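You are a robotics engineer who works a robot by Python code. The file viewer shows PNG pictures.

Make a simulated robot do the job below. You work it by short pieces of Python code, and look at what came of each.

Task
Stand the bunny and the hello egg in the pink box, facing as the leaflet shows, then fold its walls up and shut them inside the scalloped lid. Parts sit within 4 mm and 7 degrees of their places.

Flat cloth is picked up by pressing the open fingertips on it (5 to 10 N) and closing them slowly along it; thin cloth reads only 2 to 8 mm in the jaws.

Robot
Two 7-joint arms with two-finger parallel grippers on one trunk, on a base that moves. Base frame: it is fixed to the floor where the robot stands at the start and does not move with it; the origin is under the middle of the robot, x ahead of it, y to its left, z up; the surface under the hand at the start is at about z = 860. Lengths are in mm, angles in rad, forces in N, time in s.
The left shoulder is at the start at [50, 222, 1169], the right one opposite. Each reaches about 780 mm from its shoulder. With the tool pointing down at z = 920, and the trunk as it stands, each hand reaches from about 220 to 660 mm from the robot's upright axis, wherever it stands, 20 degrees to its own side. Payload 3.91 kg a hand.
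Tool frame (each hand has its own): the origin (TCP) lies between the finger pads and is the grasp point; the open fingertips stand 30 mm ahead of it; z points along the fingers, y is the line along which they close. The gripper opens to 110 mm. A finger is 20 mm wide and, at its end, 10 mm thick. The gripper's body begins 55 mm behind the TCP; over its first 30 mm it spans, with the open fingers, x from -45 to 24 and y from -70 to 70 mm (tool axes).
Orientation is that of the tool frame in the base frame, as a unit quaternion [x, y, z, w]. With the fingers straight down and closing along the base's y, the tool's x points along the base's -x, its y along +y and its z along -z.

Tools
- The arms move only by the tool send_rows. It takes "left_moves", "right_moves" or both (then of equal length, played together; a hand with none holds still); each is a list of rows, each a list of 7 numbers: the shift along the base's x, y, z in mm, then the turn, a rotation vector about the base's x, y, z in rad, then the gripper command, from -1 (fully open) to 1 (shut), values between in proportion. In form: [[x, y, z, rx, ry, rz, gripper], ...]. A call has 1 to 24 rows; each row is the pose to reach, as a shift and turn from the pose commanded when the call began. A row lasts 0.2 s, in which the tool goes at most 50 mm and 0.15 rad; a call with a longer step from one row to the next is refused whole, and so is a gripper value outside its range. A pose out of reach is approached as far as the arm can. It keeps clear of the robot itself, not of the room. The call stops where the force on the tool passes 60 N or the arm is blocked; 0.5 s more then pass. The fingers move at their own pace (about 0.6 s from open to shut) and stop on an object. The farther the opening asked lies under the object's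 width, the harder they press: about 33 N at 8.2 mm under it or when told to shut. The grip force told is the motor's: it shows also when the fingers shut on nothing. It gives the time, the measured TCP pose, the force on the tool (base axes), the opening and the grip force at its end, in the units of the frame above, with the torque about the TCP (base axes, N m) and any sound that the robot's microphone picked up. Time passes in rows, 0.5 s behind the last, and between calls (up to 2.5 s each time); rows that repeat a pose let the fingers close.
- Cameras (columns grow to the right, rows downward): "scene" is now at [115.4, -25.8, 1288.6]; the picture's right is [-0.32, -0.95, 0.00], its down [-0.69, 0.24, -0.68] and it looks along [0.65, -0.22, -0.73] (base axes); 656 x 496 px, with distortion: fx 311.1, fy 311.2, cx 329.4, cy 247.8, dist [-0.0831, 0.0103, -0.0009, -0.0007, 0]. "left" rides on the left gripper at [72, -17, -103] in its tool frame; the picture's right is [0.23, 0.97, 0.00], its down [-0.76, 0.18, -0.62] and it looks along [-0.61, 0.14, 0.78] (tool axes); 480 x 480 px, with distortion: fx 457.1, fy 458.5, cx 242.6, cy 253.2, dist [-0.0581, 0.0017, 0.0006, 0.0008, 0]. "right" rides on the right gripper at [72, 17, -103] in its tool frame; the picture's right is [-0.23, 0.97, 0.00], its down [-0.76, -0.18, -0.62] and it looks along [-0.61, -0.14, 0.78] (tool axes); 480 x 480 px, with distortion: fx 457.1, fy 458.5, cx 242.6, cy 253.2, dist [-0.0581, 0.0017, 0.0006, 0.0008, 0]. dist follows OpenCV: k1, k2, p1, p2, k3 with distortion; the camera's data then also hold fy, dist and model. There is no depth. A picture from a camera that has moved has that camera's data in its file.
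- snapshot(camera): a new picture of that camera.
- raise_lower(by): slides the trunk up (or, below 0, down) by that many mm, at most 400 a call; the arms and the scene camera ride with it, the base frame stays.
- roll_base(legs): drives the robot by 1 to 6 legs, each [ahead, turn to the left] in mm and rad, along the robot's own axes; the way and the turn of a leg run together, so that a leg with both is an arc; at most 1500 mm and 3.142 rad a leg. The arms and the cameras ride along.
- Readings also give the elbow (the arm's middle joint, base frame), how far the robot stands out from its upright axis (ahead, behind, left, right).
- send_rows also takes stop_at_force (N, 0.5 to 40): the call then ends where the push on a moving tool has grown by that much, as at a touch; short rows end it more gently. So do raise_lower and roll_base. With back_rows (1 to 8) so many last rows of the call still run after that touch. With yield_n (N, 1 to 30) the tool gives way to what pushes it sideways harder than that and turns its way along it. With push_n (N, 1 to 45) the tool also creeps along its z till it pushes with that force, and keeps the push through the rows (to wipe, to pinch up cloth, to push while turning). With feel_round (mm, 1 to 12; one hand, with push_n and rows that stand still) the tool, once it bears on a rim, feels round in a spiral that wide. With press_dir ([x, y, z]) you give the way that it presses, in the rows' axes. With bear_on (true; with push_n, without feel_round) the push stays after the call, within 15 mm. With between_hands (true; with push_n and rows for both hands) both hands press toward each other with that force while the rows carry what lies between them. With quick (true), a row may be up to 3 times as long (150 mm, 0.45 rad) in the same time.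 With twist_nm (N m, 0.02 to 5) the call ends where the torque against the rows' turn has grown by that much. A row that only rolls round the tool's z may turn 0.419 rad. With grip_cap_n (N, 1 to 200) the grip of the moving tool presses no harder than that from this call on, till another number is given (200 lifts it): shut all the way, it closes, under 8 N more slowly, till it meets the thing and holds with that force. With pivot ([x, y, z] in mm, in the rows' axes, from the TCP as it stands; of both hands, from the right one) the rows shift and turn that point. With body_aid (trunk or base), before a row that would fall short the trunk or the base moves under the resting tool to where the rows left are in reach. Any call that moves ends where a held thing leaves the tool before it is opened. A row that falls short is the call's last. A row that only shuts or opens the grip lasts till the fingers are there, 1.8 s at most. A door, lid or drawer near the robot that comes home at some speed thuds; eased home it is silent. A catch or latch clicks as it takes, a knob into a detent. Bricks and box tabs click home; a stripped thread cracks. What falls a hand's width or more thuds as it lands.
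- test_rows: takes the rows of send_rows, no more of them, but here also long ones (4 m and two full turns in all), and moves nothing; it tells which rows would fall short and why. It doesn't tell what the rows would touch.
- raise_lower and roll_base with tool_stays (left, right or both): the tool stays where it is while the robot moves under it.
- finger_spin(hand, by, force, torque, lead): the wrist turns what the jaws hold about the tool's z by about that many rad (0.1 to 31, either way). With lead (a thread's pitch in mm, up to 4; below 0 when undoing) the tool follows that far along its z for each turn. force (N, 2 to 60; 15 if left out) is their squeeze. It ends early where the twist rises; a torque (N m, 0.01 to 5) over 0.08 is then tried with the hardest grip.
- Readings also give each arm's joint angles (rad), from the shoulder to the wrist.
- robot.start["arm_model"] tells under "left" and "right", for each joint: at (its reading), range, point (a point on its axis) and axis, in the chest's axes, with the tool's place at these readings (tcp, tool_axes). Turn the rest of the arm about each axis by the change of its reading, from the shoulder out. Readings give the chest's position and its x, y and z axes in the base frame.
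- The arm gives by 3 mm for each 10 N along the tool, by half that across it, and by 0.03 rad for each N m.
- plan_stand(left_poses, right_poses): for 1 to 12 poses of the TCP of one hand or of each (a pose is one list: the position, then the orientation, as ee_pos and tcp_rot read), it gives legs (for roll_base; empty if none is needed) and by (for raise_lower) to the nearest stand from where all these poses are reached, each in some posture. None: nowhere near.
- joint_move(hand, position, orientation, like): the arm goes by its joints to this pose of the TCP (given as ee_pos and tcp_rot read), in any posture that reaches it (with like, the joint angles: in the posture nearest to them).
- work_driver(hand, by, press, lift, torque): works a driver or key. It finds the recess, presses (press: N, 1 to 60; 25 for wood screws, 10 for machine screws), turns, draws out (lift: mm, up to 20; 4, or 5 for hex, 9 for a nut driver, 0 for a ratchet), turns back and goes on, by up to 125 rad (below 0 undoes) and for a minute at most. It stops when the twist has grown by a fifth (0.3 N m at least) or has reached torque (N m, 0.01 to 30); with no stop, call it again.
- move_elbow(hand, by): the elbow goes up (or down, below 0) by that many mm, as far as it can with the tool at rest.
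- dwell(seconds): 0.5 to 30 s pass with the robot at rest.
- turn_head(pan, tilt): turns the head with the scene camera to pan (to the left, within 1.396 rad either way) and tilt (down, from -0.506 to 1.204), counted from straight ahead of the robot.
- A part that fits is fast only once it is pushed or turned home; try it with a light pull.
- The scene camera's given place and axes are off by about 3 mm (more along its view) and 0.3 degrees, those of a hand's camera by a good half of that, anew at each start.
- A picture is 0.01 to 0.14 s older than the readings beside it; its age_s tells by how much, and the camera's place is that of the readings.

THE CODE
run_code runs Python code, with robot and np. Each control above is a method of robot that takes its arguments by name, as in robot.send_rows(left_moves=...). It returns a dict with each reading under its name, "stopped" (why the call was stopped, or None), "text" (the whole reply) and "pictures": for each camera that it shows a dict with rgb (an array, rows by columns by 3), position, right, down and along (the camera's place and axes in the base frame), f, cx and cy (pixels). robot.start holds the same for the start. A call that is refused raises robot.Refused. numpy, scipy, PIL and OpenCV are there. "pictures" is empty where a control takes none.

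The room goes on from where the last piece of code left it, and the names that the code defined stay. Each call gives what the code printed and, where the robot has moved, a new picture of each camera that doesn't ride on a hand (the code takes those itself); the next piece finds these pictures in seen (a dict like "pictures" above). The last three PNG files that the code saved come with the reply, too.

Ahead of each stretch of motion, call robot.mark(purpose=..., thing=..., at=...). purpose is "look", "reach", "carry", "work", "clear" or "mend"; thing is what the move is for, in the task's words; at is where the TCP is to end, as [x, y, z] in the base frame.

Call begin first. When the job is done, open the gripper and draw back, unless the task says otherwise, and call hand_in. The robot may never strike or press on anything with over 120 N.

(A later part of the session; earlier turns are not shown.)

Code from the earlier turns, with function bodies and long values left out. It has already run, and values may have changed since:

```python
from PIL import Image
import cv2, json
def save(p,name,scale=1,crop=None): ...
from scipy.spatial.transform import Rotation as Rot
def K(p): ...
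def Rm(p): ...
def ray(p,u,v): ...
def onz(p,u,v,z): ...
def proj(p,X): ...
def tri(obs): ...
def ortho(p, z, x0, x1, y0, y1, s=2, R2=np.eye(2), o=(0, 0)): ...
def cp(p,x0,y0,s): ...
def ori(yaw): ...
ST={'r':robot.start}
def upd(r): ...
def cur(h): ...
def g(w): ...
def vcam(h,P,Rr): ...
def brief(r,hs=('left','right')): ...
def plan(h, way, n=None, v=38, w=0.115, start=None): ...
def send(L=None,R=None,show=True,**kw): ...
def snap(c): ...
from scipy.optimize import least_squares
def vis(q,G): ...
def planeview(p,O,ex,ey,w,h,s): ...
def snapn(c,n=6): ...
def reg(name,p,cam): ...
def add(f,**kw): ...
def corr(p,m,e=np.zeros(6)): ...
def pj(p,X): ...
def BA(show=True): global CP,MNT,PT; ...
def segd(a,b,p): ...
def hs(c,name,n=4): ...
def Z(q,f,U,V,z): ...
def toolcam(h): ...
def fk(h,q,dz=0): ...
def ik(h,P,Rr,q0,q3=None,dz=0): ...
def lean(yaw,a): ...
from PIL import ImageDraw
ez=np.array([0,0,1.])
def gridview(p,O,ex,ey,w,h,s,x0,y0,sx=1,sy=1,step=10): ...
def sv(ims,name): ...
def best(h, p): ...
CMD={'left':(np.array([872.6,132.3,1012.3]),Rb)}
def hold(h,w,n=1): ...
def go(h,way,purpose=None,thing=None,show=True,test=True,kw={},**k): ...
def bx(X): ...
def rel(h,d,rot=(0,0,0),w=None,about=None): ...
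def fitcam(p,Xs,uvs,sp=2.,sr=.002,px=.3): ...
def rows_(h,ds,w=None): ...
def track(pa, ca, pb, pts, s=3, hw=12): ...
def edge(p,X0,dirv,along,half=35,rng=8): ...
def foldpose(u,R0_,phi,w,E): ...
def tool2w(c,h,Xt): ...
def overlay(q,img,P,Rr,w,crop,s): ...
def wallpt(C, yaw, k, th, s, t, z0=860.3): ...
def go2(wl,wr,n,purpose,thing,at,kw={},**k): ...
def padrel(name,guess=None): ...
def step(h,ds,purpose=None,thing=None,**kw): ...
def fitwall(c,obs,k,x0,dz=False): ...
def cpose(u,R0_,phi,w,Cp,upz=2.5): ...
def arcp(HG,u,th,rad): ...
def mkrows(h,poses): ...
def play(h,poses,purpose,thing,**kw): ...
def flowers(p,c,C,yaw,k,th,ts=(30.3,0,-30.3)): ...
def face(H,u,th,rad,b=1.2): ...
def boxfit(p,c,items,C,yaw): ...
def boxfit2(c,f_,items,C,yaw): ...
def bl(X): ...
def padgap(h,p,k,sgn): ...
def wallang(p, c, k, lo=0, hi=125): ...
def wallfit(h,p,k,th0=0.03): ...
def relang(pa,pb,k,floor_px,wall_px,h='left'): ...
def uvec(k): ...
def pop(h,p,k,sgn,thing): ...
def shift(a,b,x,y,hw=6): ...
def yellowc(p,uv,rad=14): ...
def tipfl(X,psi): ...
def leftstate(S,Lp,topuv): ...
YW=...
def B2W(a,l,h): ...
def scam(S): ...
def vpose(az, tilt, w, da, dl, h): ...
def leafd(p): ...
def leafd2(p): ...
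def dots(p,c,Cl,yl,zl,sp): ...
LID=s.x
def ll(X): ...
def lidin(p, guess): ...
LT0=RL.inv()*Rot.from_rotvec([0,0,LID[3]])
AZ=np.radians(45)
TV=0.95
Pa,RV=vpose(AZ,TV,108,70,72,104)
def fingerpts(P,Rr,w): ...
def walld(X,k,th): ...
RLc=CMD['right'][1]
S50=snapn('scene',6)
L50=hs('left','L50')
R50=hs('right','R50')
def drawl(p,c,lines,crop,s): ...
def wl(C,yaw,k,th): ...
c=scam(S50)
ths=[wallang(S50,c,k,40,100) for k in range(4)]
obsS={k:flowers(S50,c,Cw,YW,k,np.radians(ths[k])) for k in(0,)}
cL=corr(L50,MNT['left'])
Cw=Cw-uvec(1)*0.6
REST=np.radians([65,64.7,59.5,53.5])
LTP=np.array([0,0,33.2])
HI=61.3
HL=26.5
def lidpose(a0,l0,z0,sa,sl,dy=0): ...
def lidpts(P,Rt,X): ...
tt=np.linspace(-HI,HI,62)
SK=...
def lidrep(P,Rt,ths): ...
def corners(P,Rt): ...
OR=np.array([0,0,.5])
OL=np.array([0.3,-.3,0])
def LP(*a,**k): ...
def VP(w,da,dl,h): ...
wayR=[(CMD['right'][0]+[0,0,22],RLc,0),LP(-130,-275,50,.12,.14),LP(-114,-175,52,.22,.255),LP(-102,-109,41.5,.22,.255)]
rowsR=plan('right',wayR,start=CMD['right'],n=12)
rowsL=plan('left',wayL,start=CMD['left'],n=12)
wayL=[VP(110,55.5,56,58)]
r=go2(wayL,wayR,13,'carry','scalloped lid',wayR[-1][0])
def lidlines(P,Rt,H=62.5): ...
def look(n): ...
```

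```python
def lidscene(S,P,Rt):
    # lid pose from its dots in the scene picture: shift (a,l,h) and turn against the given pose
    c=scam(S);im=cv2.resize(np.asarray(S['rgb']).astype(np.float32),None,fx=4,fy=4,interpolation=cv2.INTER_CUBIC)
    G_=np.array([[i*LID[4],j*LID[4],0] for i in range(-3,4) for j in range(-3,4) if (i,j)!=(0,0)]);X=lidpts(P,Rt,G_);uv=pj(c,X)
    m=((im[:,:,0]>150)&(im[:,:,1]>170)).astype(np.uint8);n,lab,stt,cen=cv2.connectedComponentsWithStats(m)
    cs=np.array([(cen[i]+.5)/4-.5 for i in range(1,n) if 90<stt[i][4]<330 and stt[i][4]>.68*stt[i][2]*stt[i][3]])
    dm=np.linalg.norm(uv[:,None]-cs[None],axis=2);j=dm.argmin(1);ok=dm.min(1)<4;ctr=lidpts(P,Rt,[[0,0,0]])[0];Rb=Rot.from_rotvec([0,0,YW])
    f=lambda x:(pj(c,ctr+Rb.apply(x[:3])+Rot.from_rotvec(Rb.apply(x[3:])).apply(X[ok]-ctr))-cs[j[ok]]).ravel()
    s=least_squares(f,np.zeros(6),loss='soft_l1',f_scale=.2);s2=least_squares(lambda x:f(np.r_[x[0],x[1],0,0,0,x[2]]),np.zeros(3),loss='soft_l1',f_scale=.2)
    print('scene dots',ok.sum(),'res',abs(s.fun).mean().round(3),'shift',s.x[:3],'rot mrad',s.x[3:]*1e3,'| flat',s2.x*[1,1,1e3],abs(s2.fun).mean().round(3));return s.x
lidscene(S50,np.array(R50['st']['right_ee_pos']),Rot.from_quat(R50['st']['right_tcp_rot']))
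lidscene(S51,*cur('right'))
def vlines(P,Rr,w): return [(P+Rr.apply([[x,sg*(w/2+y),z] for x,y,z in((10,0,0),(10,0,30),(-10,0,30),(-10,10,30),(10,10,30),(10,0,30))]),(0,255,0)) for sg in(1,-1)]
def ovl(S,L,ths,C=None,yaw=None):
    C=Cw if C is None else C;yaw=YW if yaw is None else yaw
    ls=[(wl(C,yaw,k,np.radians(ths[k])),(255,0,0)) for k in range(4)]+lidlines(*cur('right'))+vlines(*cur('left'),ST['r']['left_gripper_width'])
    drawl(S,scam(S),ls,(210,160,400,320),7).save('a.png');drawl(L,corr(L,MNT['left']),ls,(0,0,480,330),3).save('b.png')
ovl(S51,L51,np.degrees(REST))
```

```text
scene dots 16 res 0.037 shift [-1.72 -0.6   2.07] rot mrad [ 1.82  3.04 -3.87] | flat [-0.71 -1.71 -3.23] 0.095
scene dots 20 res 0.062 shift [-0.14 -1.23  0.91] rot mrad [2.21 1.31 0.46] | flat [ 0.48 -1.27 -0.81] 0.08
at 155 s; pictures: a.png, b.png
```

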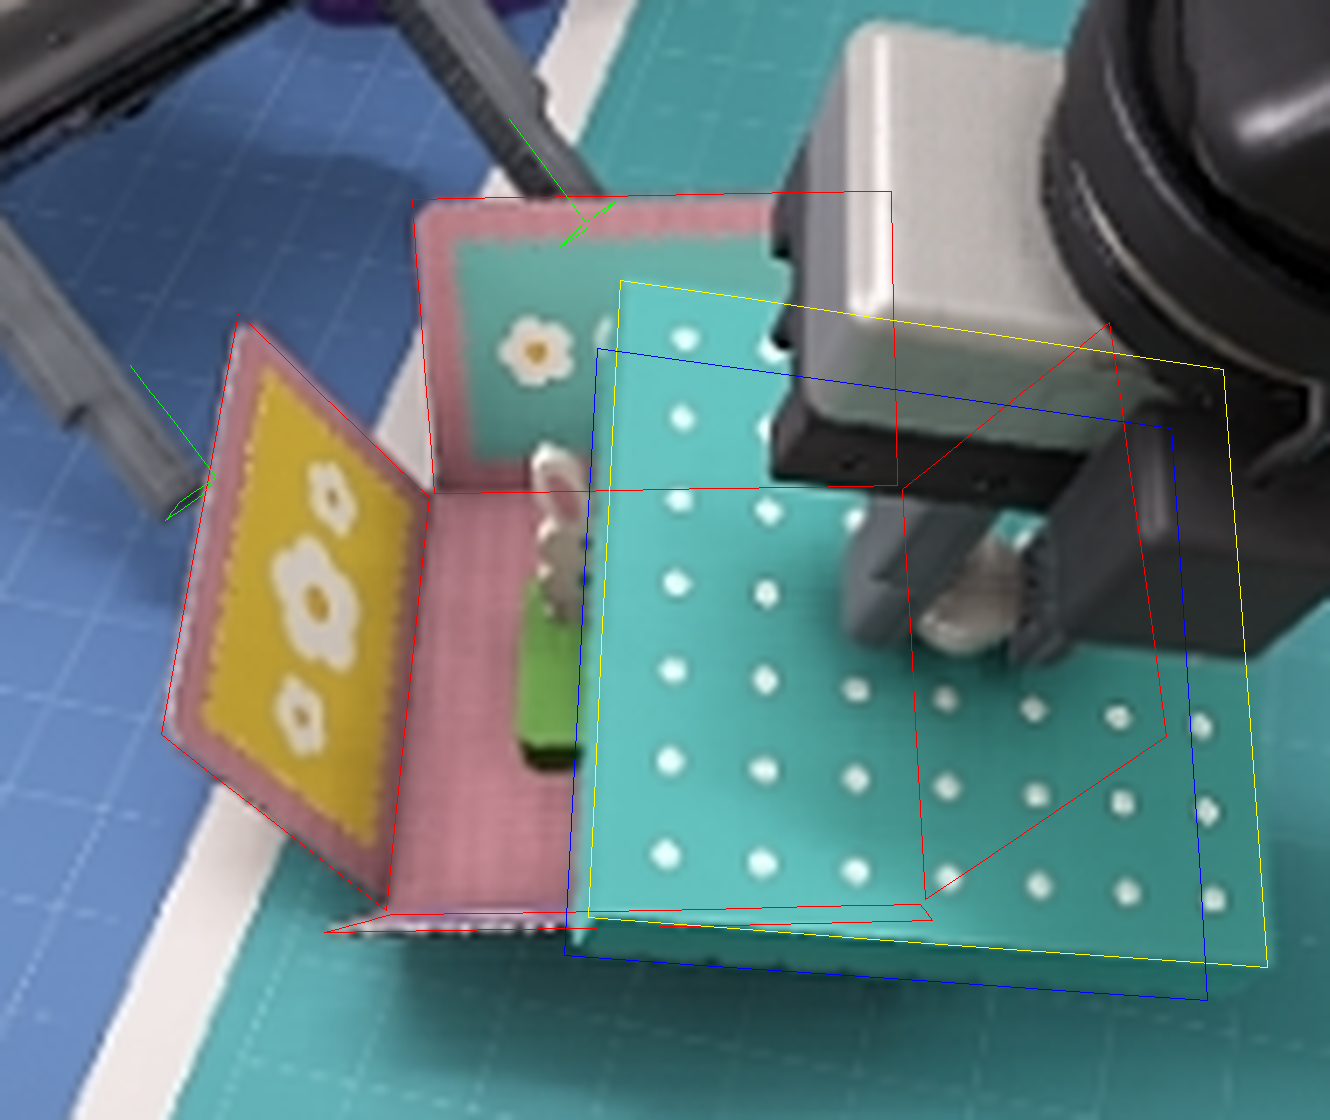

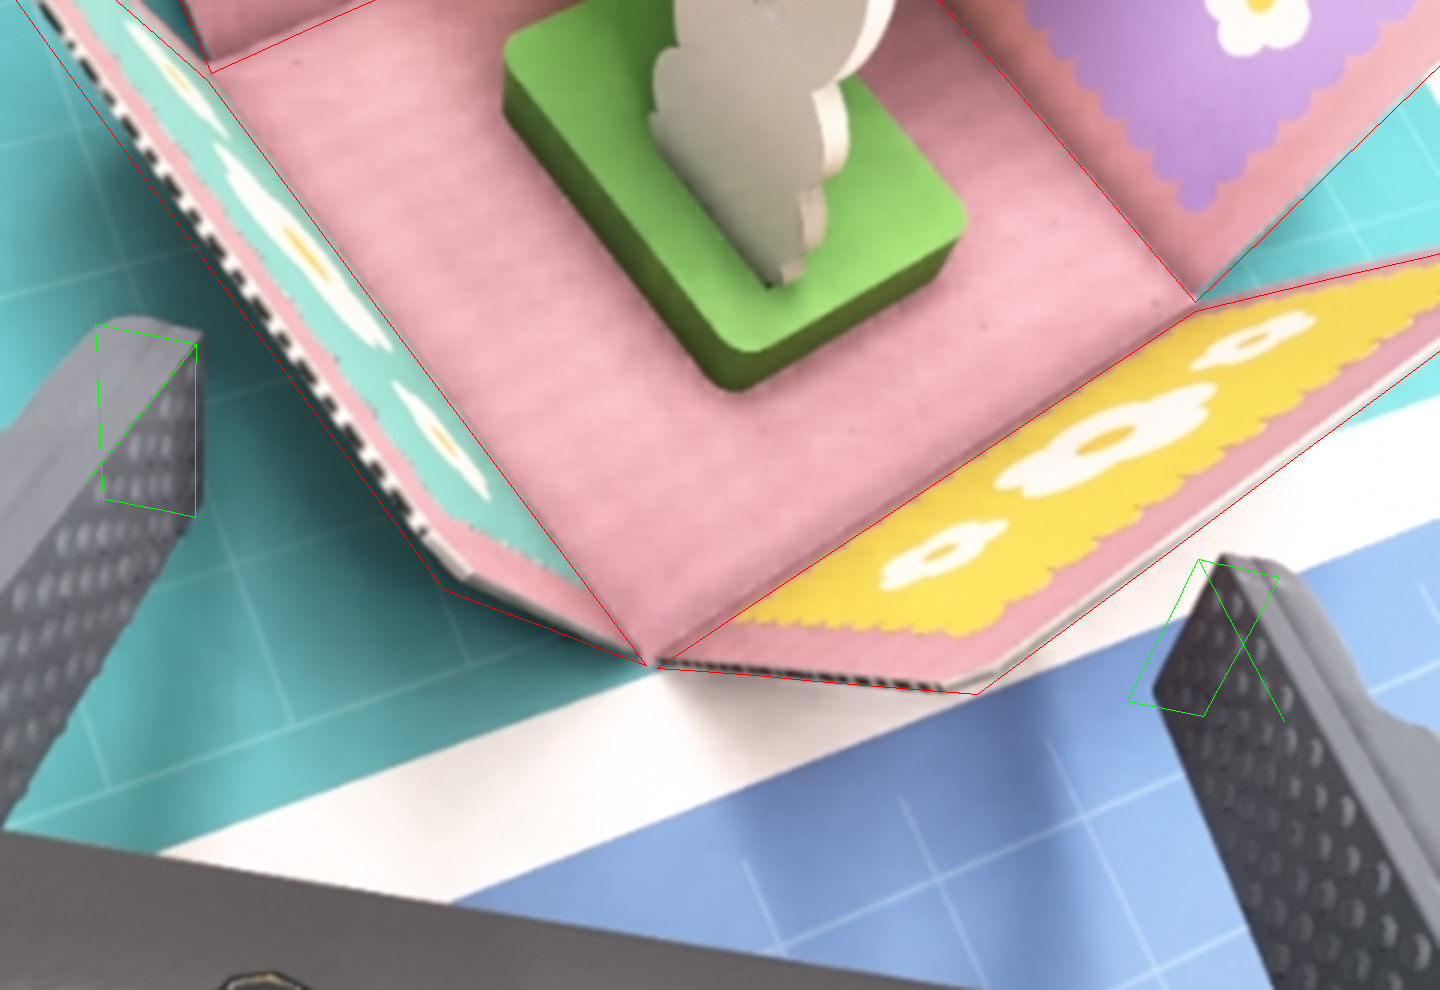

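```python
OR=np.array([0,.3,.6]);OL=np.array([-.3,.3,0])
def VC(ca,cl,t,h=58):
    w_=((ca+cl)/2-t)*2**.5;e=w_/8**.5;P,Rr,_=VP(w_,ca-e,cl-e,h);return (P,Rr,min(110,w_+1.2))
def gather(u):
    a0=-97.5+39*u;l0=-104.3+45.8*u;sa=.22-.03*u;sl=.255-.065*u;d=-a0+1.1-59.8
    return VC(86-26.7*u,87.2-27.9*u,10.5-.5*u),LP(a0,l0,np.sqrt(76.4**2-d*d)+6.5-122*sl,sa,sl)
def play2(pl,pr,purpose,thing,at=None,**kw):
    L=mkrows('left',pl);R=mkrows('right',pr);t_=robot.test_rows(left_moves=L,right_moves=R)['text']
    if 'every row' not in t_: raise Exception(t_)
    robot.mark(purpose=purpose,thing=thing,at=list(map(float,pr[-1][0] if at is None else at)))
    r=send(L=L,R=R,**kw)
    for h,p in(('left',pl),('right',pr)): CMD[h]=p[-1][:2] if not r['stopped'] else (cur(h)[0],p[-1][1])
    return r
def vtips():
    P,Rr=cur('left');w_=ST['r']['left_gripper_width'];return [(np.array(bl(P+Rr.apply([10,s*w_/2,30])))-[0,0,860]).round(1).tolist() for s in(-1,1)]
ps=[gather(u) for u in(0,.12,.26,.4,.52,.62)]
r=play2([p[0] for p in ps],[p[1] for p in ps],'work','walls of the pink box')
print(CMD['left'][0]-cur('left')[0],CMD['right'][0]-cur('right')[0],r['chest position'],corners(*cur('right')),vtips())
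look(52);lidscene(S52,*cur('right'))
```

```text
t 157.2 stopped None
left [653.3, -49.4, 929.2] [-0.263, 0.85, -0.136, -0.436] F [-1.3, 0.5, -0.1] T [0.0, 0.0, -0.02] w 85.3 ff 0.1 elb [602.7, 246.4, 1136.4] q [1.436, 0.906, -1.806, 1.377, -0.618, 1.388, -1.876]
right [550.3, -125.2, 997.9] [0.985, -0.091, 0.111, -0.097] F [-0.1, -0.2, 0.4] T [0.03, 0.02, 0.01] w 20.3 ff 32.9 elb [384.3, -420.8, 1210.4] q [1.71, 0.154, -1.667, 1.838, -1.63, 1.218, 1.436]
  > left joints allow a turn about the tool's z of: [1.222, -5.236]
  > right joints allow a turn about the tool's z of: [1.571, -4.363]
[-0.69 -1.01 -1.88] [-0.45  0.66  0.56] [187.9, -44.1, 1169.4] [[-72.9, -76.5, 55.5], [-75.5, 43.4, 81.4], [47.2, -79.1, 80.2], [44.6, 40.7, 106.1]] [[70.0, 11.4, 59.9], [9.7, 71.7, 59.8]]
dots 32 res 0.08 lid in tool [ 0.02 -0.8  33.52] rot [ 6.04 -0.52  1.31]
scene dots 17 res 0.058 shift [-1.08 -1.18  1.32] rot mrad [ 4.04 -1.8  -0.25] | flat [-0.12 -1.1  -2.32] 0.088
at 157 s; pictures: scene, a.png, b.png
```

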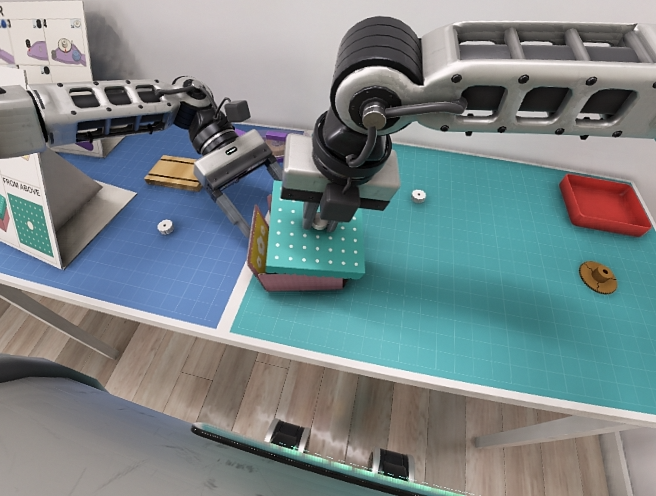

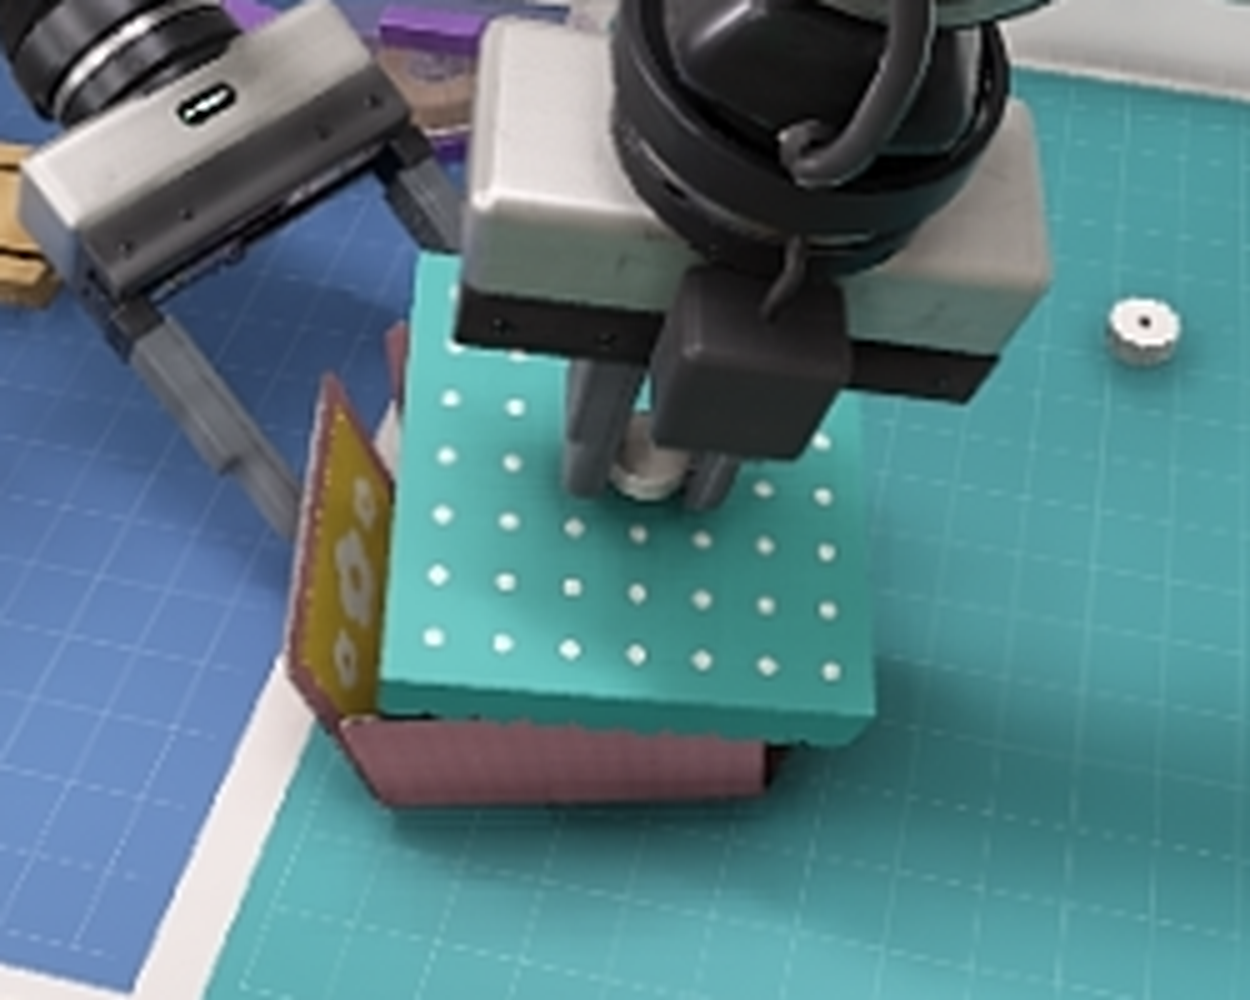

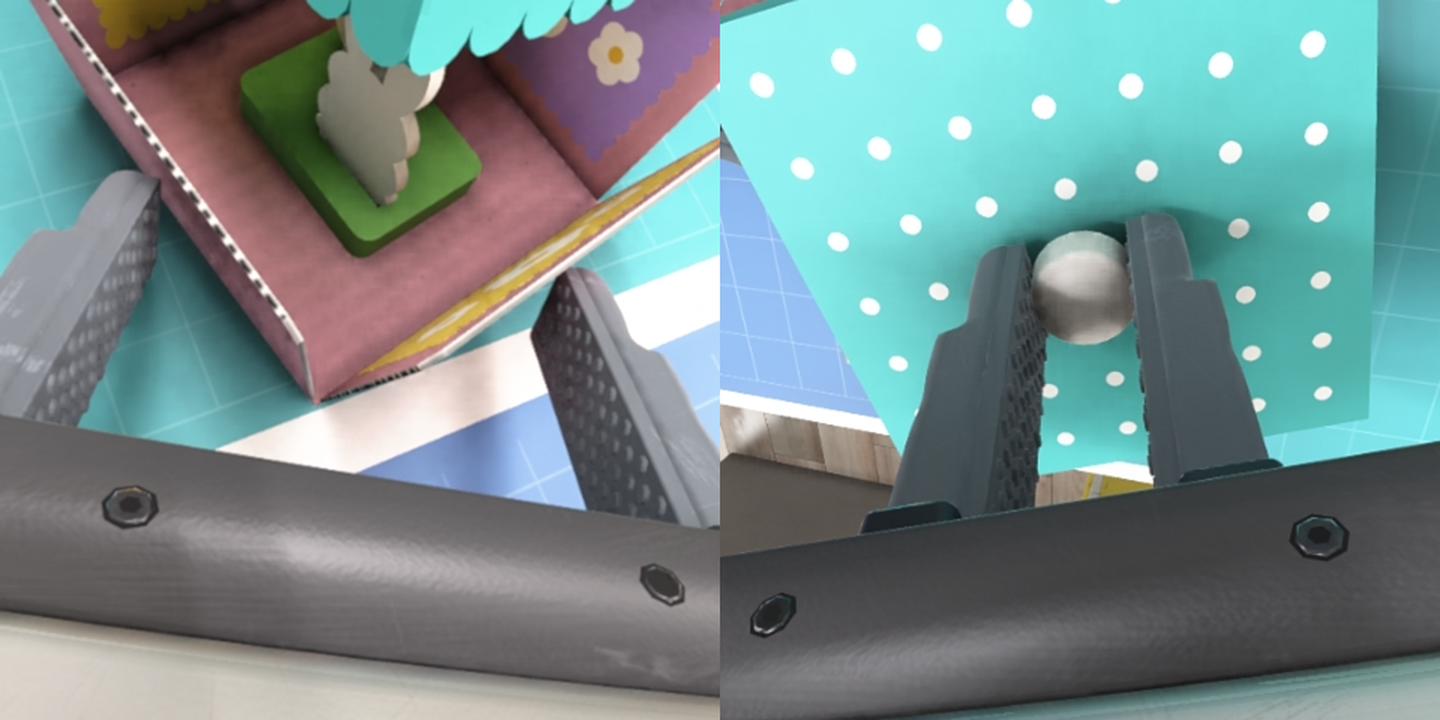

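```python
cL=corr(L52,MNT['left'])
print([wallang(L52,cL,k,70,100) for k in range(4)],[wallang(S52,scam(S52),k,70,100) for k in range(4)])
ovl(S52,L52,[81,79,79,77])
```

```text
[np.float64(80.75), np.float64(80.5), np.float64(91.5), np.float64(98.75)] [np.float64(92.0), np.float64(78.75), np.float64(79.75), np.float64(76.25)]
at 157 s; pictures: a.png, b.png
```

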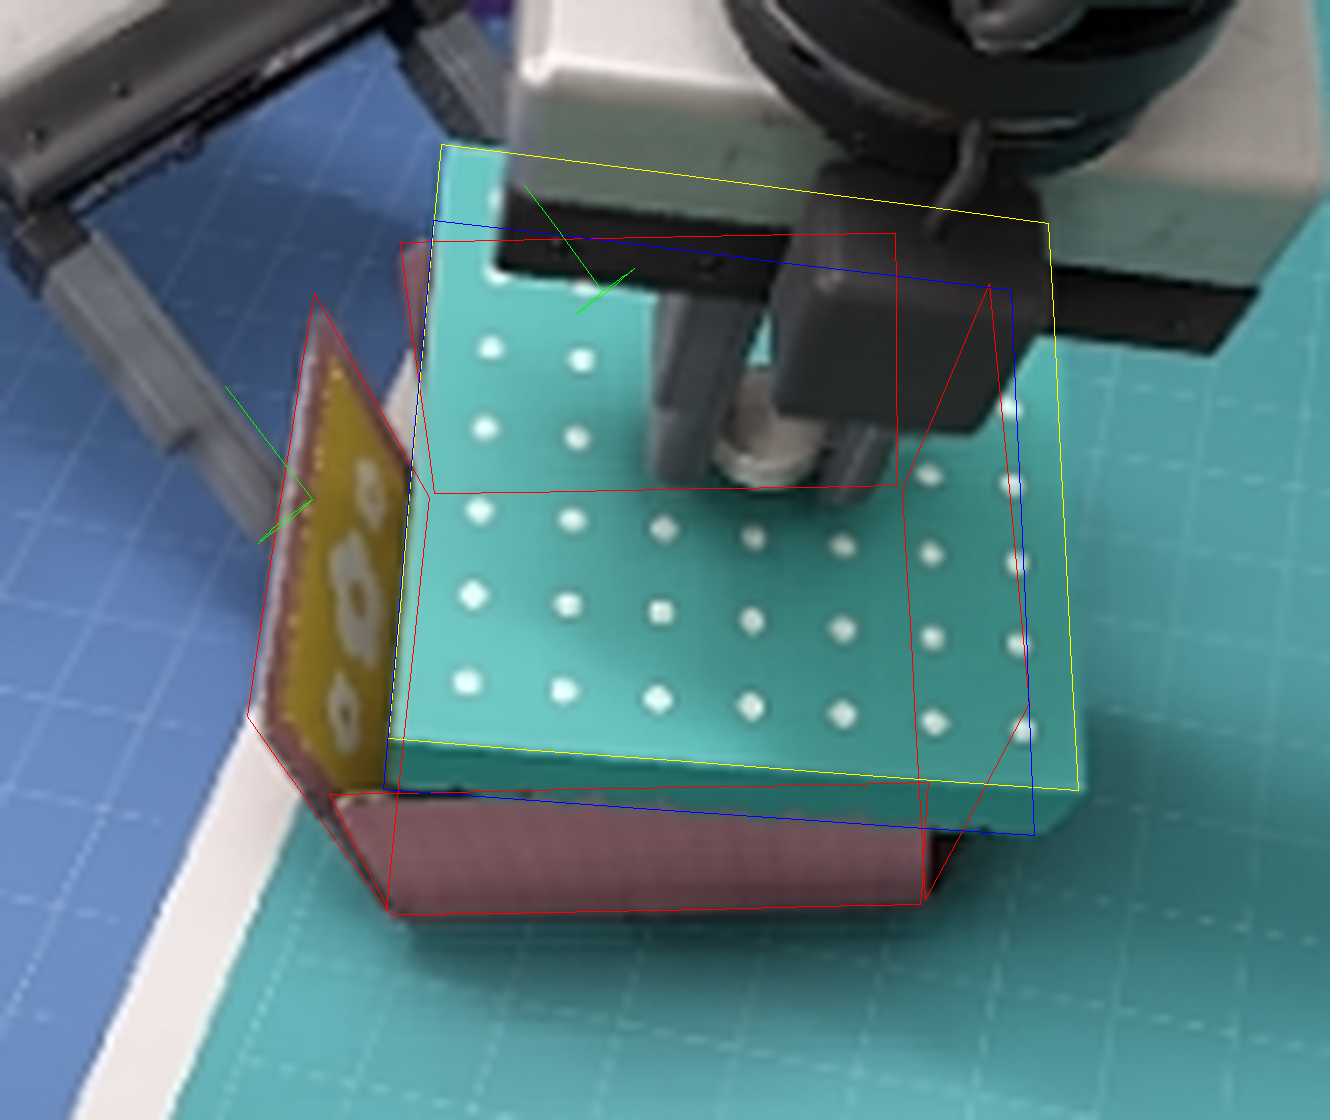

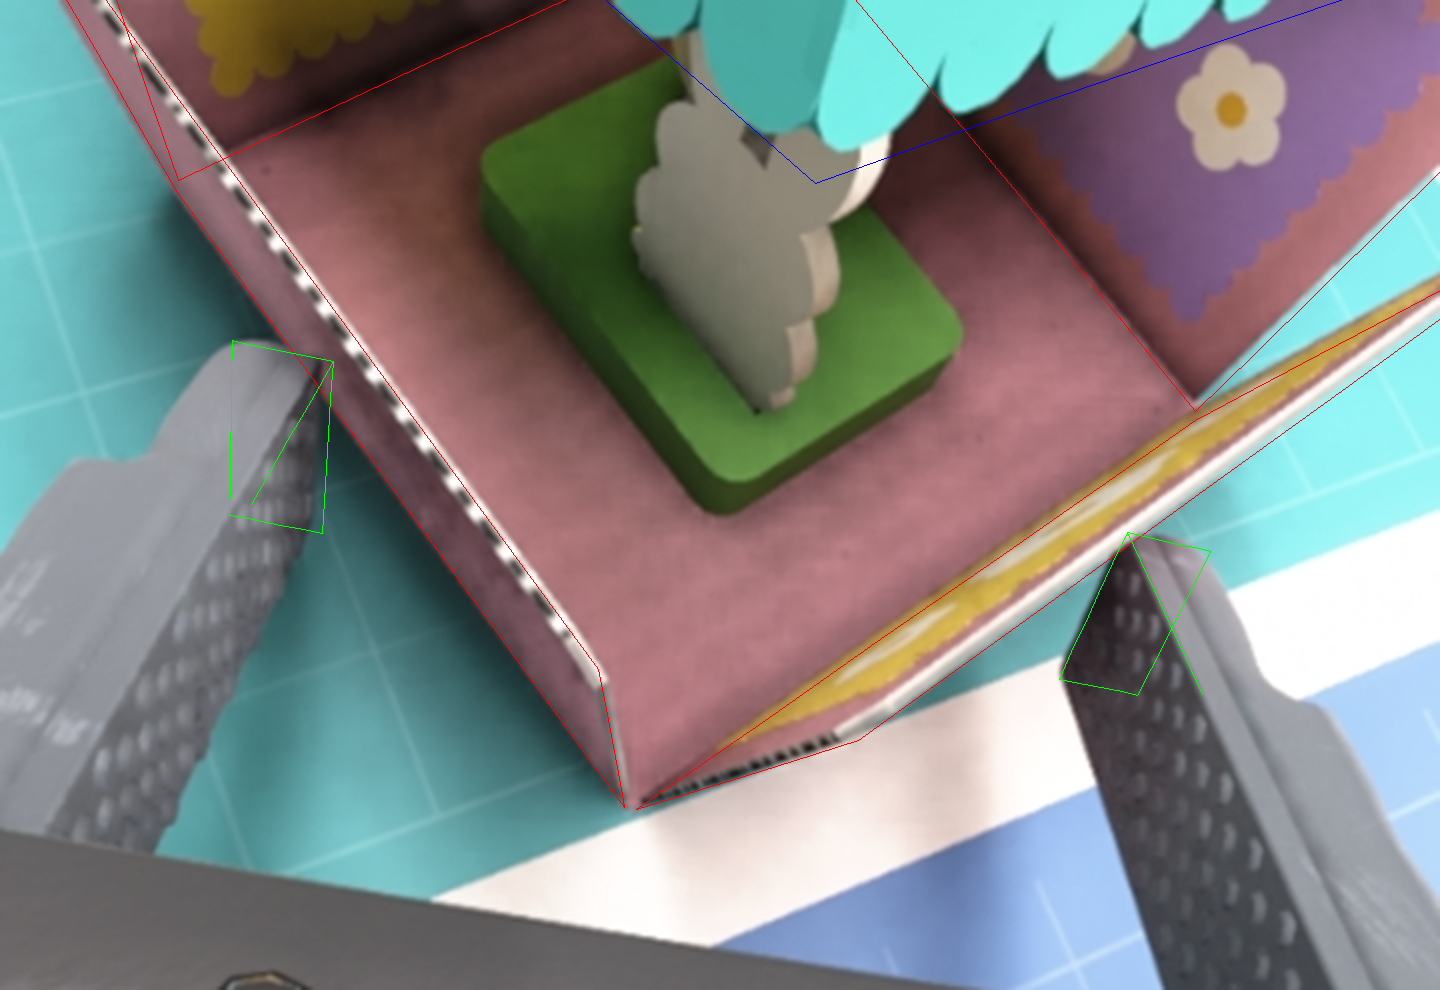

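```python
pl=[VC(66.6,66.8,10.1,57.4),VC(63.4,63.3,10.1,56.8),VC(60.4,60.1,10.4,56.2),VC(58.7,58.3,11,55.8)]
pr=[LP(-69.8,-71.4,57,.197,.205),LP(-65.3,-65.7,58.6,.188,.192),LP(-61.3,-60.6,60.4,.172,.172),LP(-59.6,-58.5,61.7,.155,.155)]
r=play2(pl,pr,'work','walls of the pink box')
print(CMD['left'][0]-cur('left')[0],CMD['right'][0]-cur('right')[0],r['chest position'],corners(*cur('right')),vtips())
look(53);lidscene(S53,*cur('right'));ovl(S53,L53,[91,91,90,90]);save(L53,'c.png',3,(0,0,480,330))
```

```text
t 158.5 stopped None
left [648.5, -54.7, 926.1] [-0.263, 0.85, -0.134, -0.437] F [0.6, 0.4, 0.0] T [-0.01, 0.01, 0.01] w 67.6 ff 0.1 elb [606.9, 241.6, 1139.0] q [1.433, 0.904, -1.806, 1.398, -0.62, 1.372, -1.862]
right [571.2, -106.1, 999.0] [0.99, -0.091, 0.086, -0.072] F [-0.5, 0.2, -0.5] T [-0.02, 0.07, -0.03] w 20.3 ff 33.2 elb [406.2, -385.2, 1207.9] q [1.712, 0.023, -1.66, 1.651, -1.557, 1.286, 1.365]
  > left joints allow a turn about the tool's z of: [1.222, -5.236]
  > right joints allow a turn about the tool's z of: [1.745, -4.363]
[-1.59 -0.35 -0.98] [0.05 0.23 0.55] [187.8, -44.1, 1169.4] [[-59.5, -58.2, 61.5], [-61.1, 62.8, 80.9], [61.6, -59.7, 80.7], [60.0, 61.4, 100.1]] [[59.9, 11.5, 56.7], [12.2, 59.4, 56.8]]
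dots 32 res 0.07 lid in tool [ 0.   -0.8  33.51] rot [ 6.33 -0.84  1.37]
scene dots 18 res 0.033 shift [-0.68 -1.11  0.27] rot mrad [ 1.93  1.63 -1.43] | flat [-0.42 -1.07 -2.38] 0.039
at 158 s; pictures: scene, a.png, b.png, c.png
```

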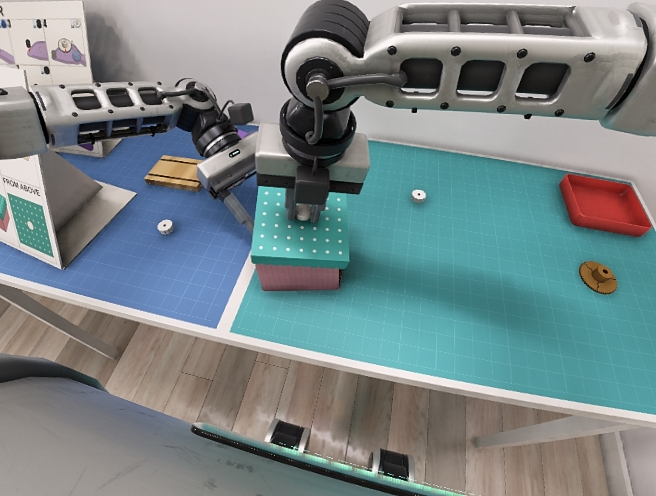

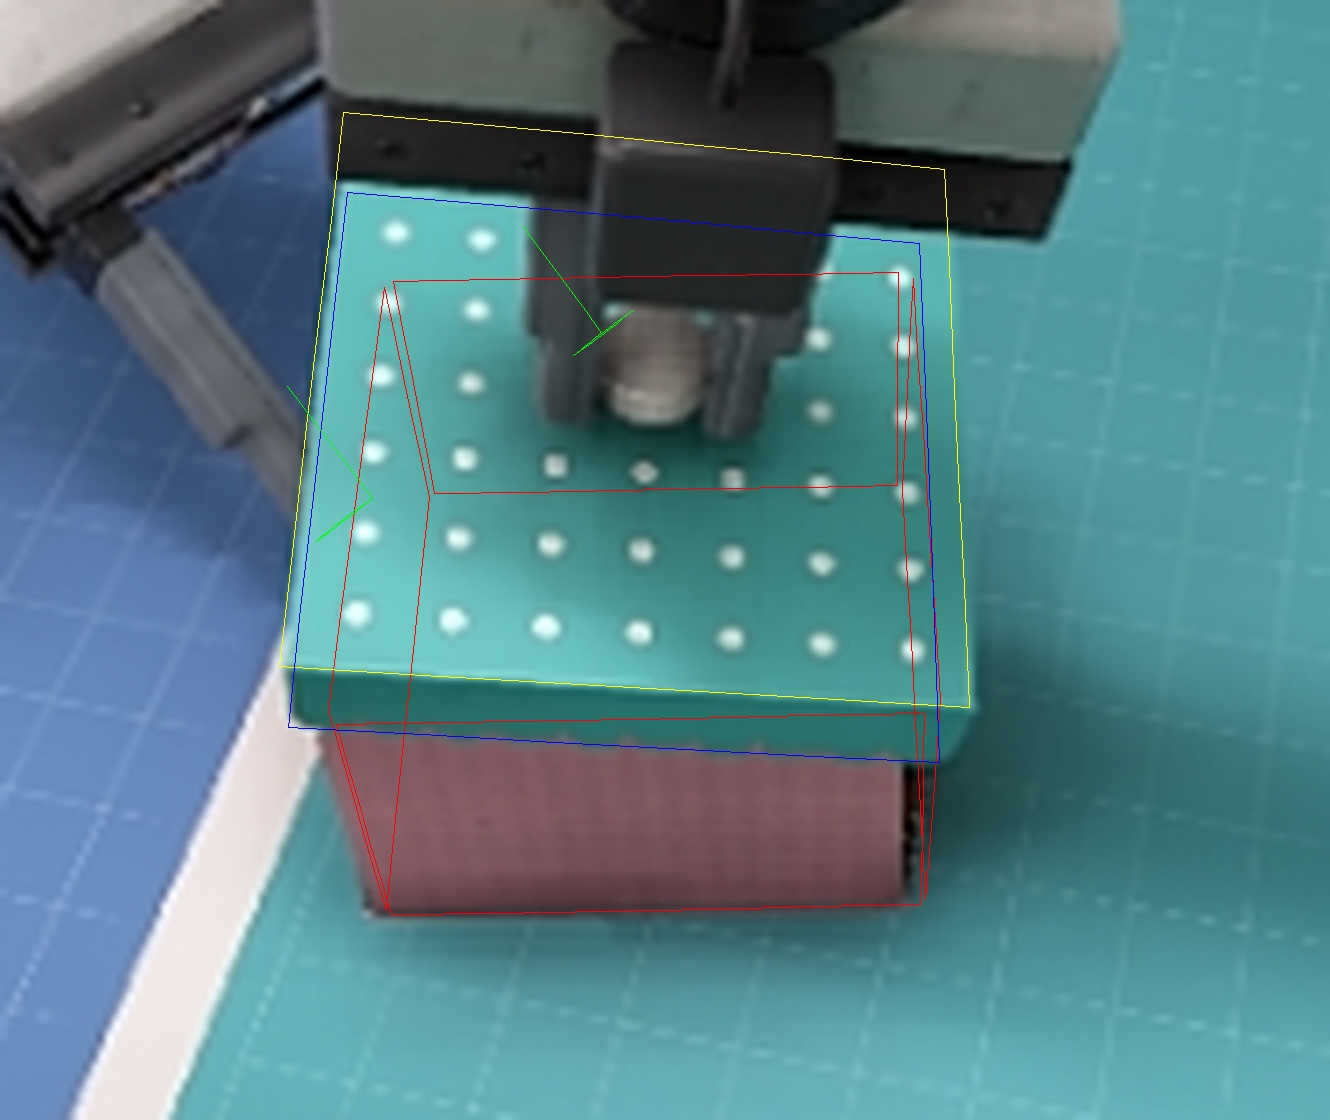

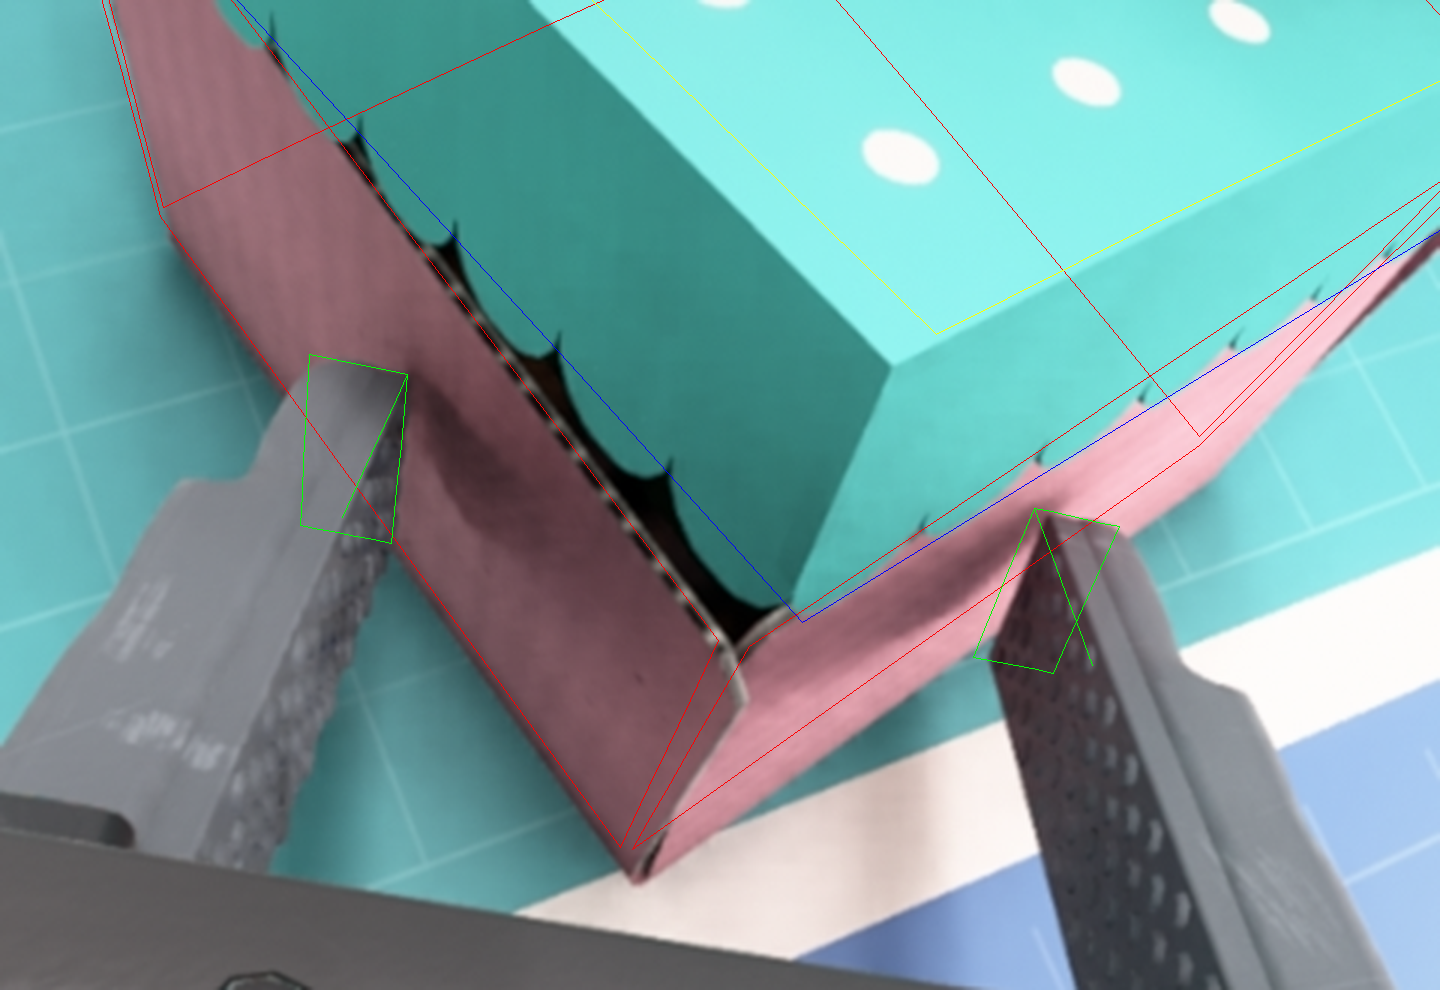

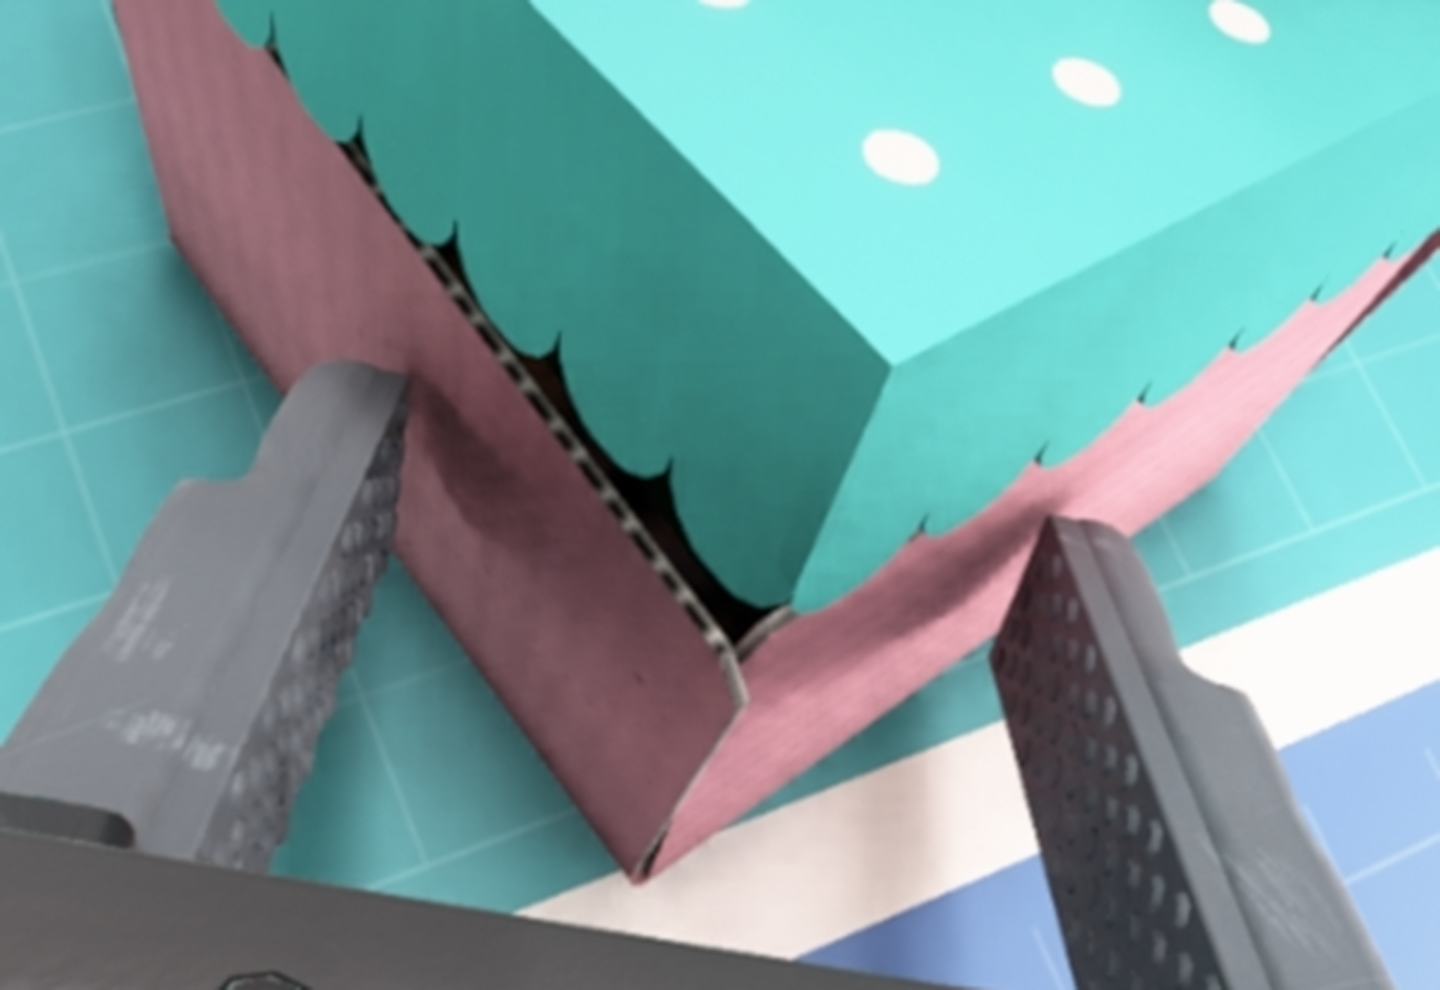

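```python
f3=lambda U,V:np.array([(U+.5)/3-.5,(V+.5)/3-.5])
Pr_,Rr_=cur('right');Rb=Rot.from_rotvec([0,0,YW])
def lined(c,A,B,uv):
    X=np.linspace(A,B,200);q=pj(c,X);i=min(198,np.linalg.norm(q-uv,axis=1).argmin());d=q[i+1]-q[i];d/=np.linalg.norm(d);e=uv-q[i];return d[0]*e[1]-d[1]*e[0]
def model(x):
    c=corr(L53,MNT['left'],x[:6]*[2,2,2,.006,.006,.006]);C=Cw+Rb.apply([x[6],x[7],0]);yw=YW+x[8]*.01
    P=Pr_+Rb.apply(x[11:14]*1.0+[-.4,-.6,0]);Rt=Rot.from_rotvec(x[14:17]*.003)*Rr_;return c,C,yw,np.radians(90+x[9]),np.radians(90+x[10]),P,Rt,62.5+.5*x[17],14+x[18],22+x[19]
def res(x):
    c,C,yw,t0,t1,P,Rt,H,pt,nd=model(x);o=[]
    W=lambda k,th,s,t,out=0:wallpt(C,yw,k,th,s,t)+uvec(k)*out
    for X,uv in((W(0,t0,0,-58,.6),(172,238)),(W(0,t0,0,58.8,.6),(638,884)),(W(1,t1,0,58,.6),(1220,475))): o+=list((pj(c,X)[0]-f3(*uv))/1.0)
    for uv in((715,635),(430,258),(560,428)): o.append(lined(c,W(0,t0,76.4,-56),W(0,t0,76.4,56),f3(*uv))/.6)
    for uv in((742,708),(690,788)): o.append(lined(c,W(0,t0,0,58),W(0,t0,76.4,56),f3(*uv))/.8)
    o.append(lined(c,W(0,t0,0,-58,.6),W(0,t0,76.4,-56,.6),f3(113,2))/1)
    o.append(lined(c,W(1,t1,0,58,.6),W(1,t1,76.4,56,.6),f3(1380,290))/1)
    o.append(lined(c,W(1,t1,76.4,-56),W(1,t1,76.4,56),f3(785,611))/1)
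    Lp=lambda X:lidpts(P,Rt,[X])[0]
    for X,uv in [([H,H,0],(892,366))]+[([i*LID[4],3*LID[4],0],uv) for i,uv in((3,(901,157)),(2,(1086,82)),(1,(1239,20)))]: o+=list((pj(c,Lp(X))[0]-f3(*uv))/.4)
    o.append(lined(c,Lp([H,H,0]),Lp([H,-H,0]),f3(533,1))/.5);o.append(lined(c,Lp([H,H,0]),Lp([-H,H,0]),f3(1438,96))/.8);o.append(lined(c,Lp([H,H,0]),Lp([H,H,-26]),f3(803,583))/.6)
    for i,uv in enumerate([(670,458),(559,333),(455,222),(360,118),(272,17)]): o+=list((pj(c,Lp([H,H-(i+1)*pt,-nd]))[0]-f3(*uv))/1)
    for i,uv in enumerate([(925,515),(1043,445),(1145,385),(1238,330),(1318,283),(1390,243)]): o+=list((pj(c,Lp([H-(i+1)*pt,H,-nd]))[0]-f3(*uv))/1)
    return np.r_[o,x[:6],x[11:18]]
s=least_squares(res,np.zeros(20));print(s.x.round(2));print(s.fun.round(1))
c,C,yw,t0,t1,P,Rt,H,pt,nd=model(s.x);print(H,pt,nd,corners(P,Rt))
print('teal tip',bl(wallpt(C,yw,0,t0,76.4,-56)),bl(wallpt(C,yw,0,t0,76.4,56)),'left tip',bl(wallpt(C,yw,1,t1,76.4,-56)),bl(wallpt(C,yw,1,t1,76.4,56)))
ls=[(wl(C,yw,k,th),(255,0,0)) for k,th in((0,t0),(1,t1))]+lidlines(P,Rt,H)
drawl(L53,c,ls,(0,0,480,330),3).save('a.png');save(S53,'b.png',10,(235,215,365,305))
```

```text
[ 0.66 -0.8   0.49  0.02  0.65 -0.79 -2.39  4.59 -0.02  1.05  5.35  0.55
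  0.15 -0.94 -0.27 -0.15 -0.39  0.1  -1.74 -1.66]
[ 0.4  0.4 -0.1 -0.1 -0.5 -0.1 -0.2  0.6 -0.4  0.5 -0.6  0.1  0.1 -0.1
  1.6  0.3 -0.2 -1.   0.7 -0.3  0.2  1.6  1.2  1.2 -3.4  0.4  0.8  0.2
  1.1  0.4 -0.1  0.2 -0.6  0.1  0.6 -0.3  0.1 -0.5  0.2 -0.  -0.2 -0.3
  0.   0.4 -0.4  0.9 -1.5  0.7 -0.8  0.5  0.   0.6 -0.8  0.6  0.1 -0.9
 -0.3 -0.2 -0.4  0.1]
62.551232917161045 12.261622233838821 20.33726372127925 [[-59.3, -58.7, 60.6], [-60.8, 62.4, 79.8], [61.7, -60.3, 79.9], [60.2, 60.8, 99.2]]
teal tip [55.4, -51.4, 936.7] [55.4, 60.6, 936.7] left tip [53.6, 56.7, 936.4] [-58.4, 56.7, 936.4]
at 158 s; pictures: a.png, b.png
```

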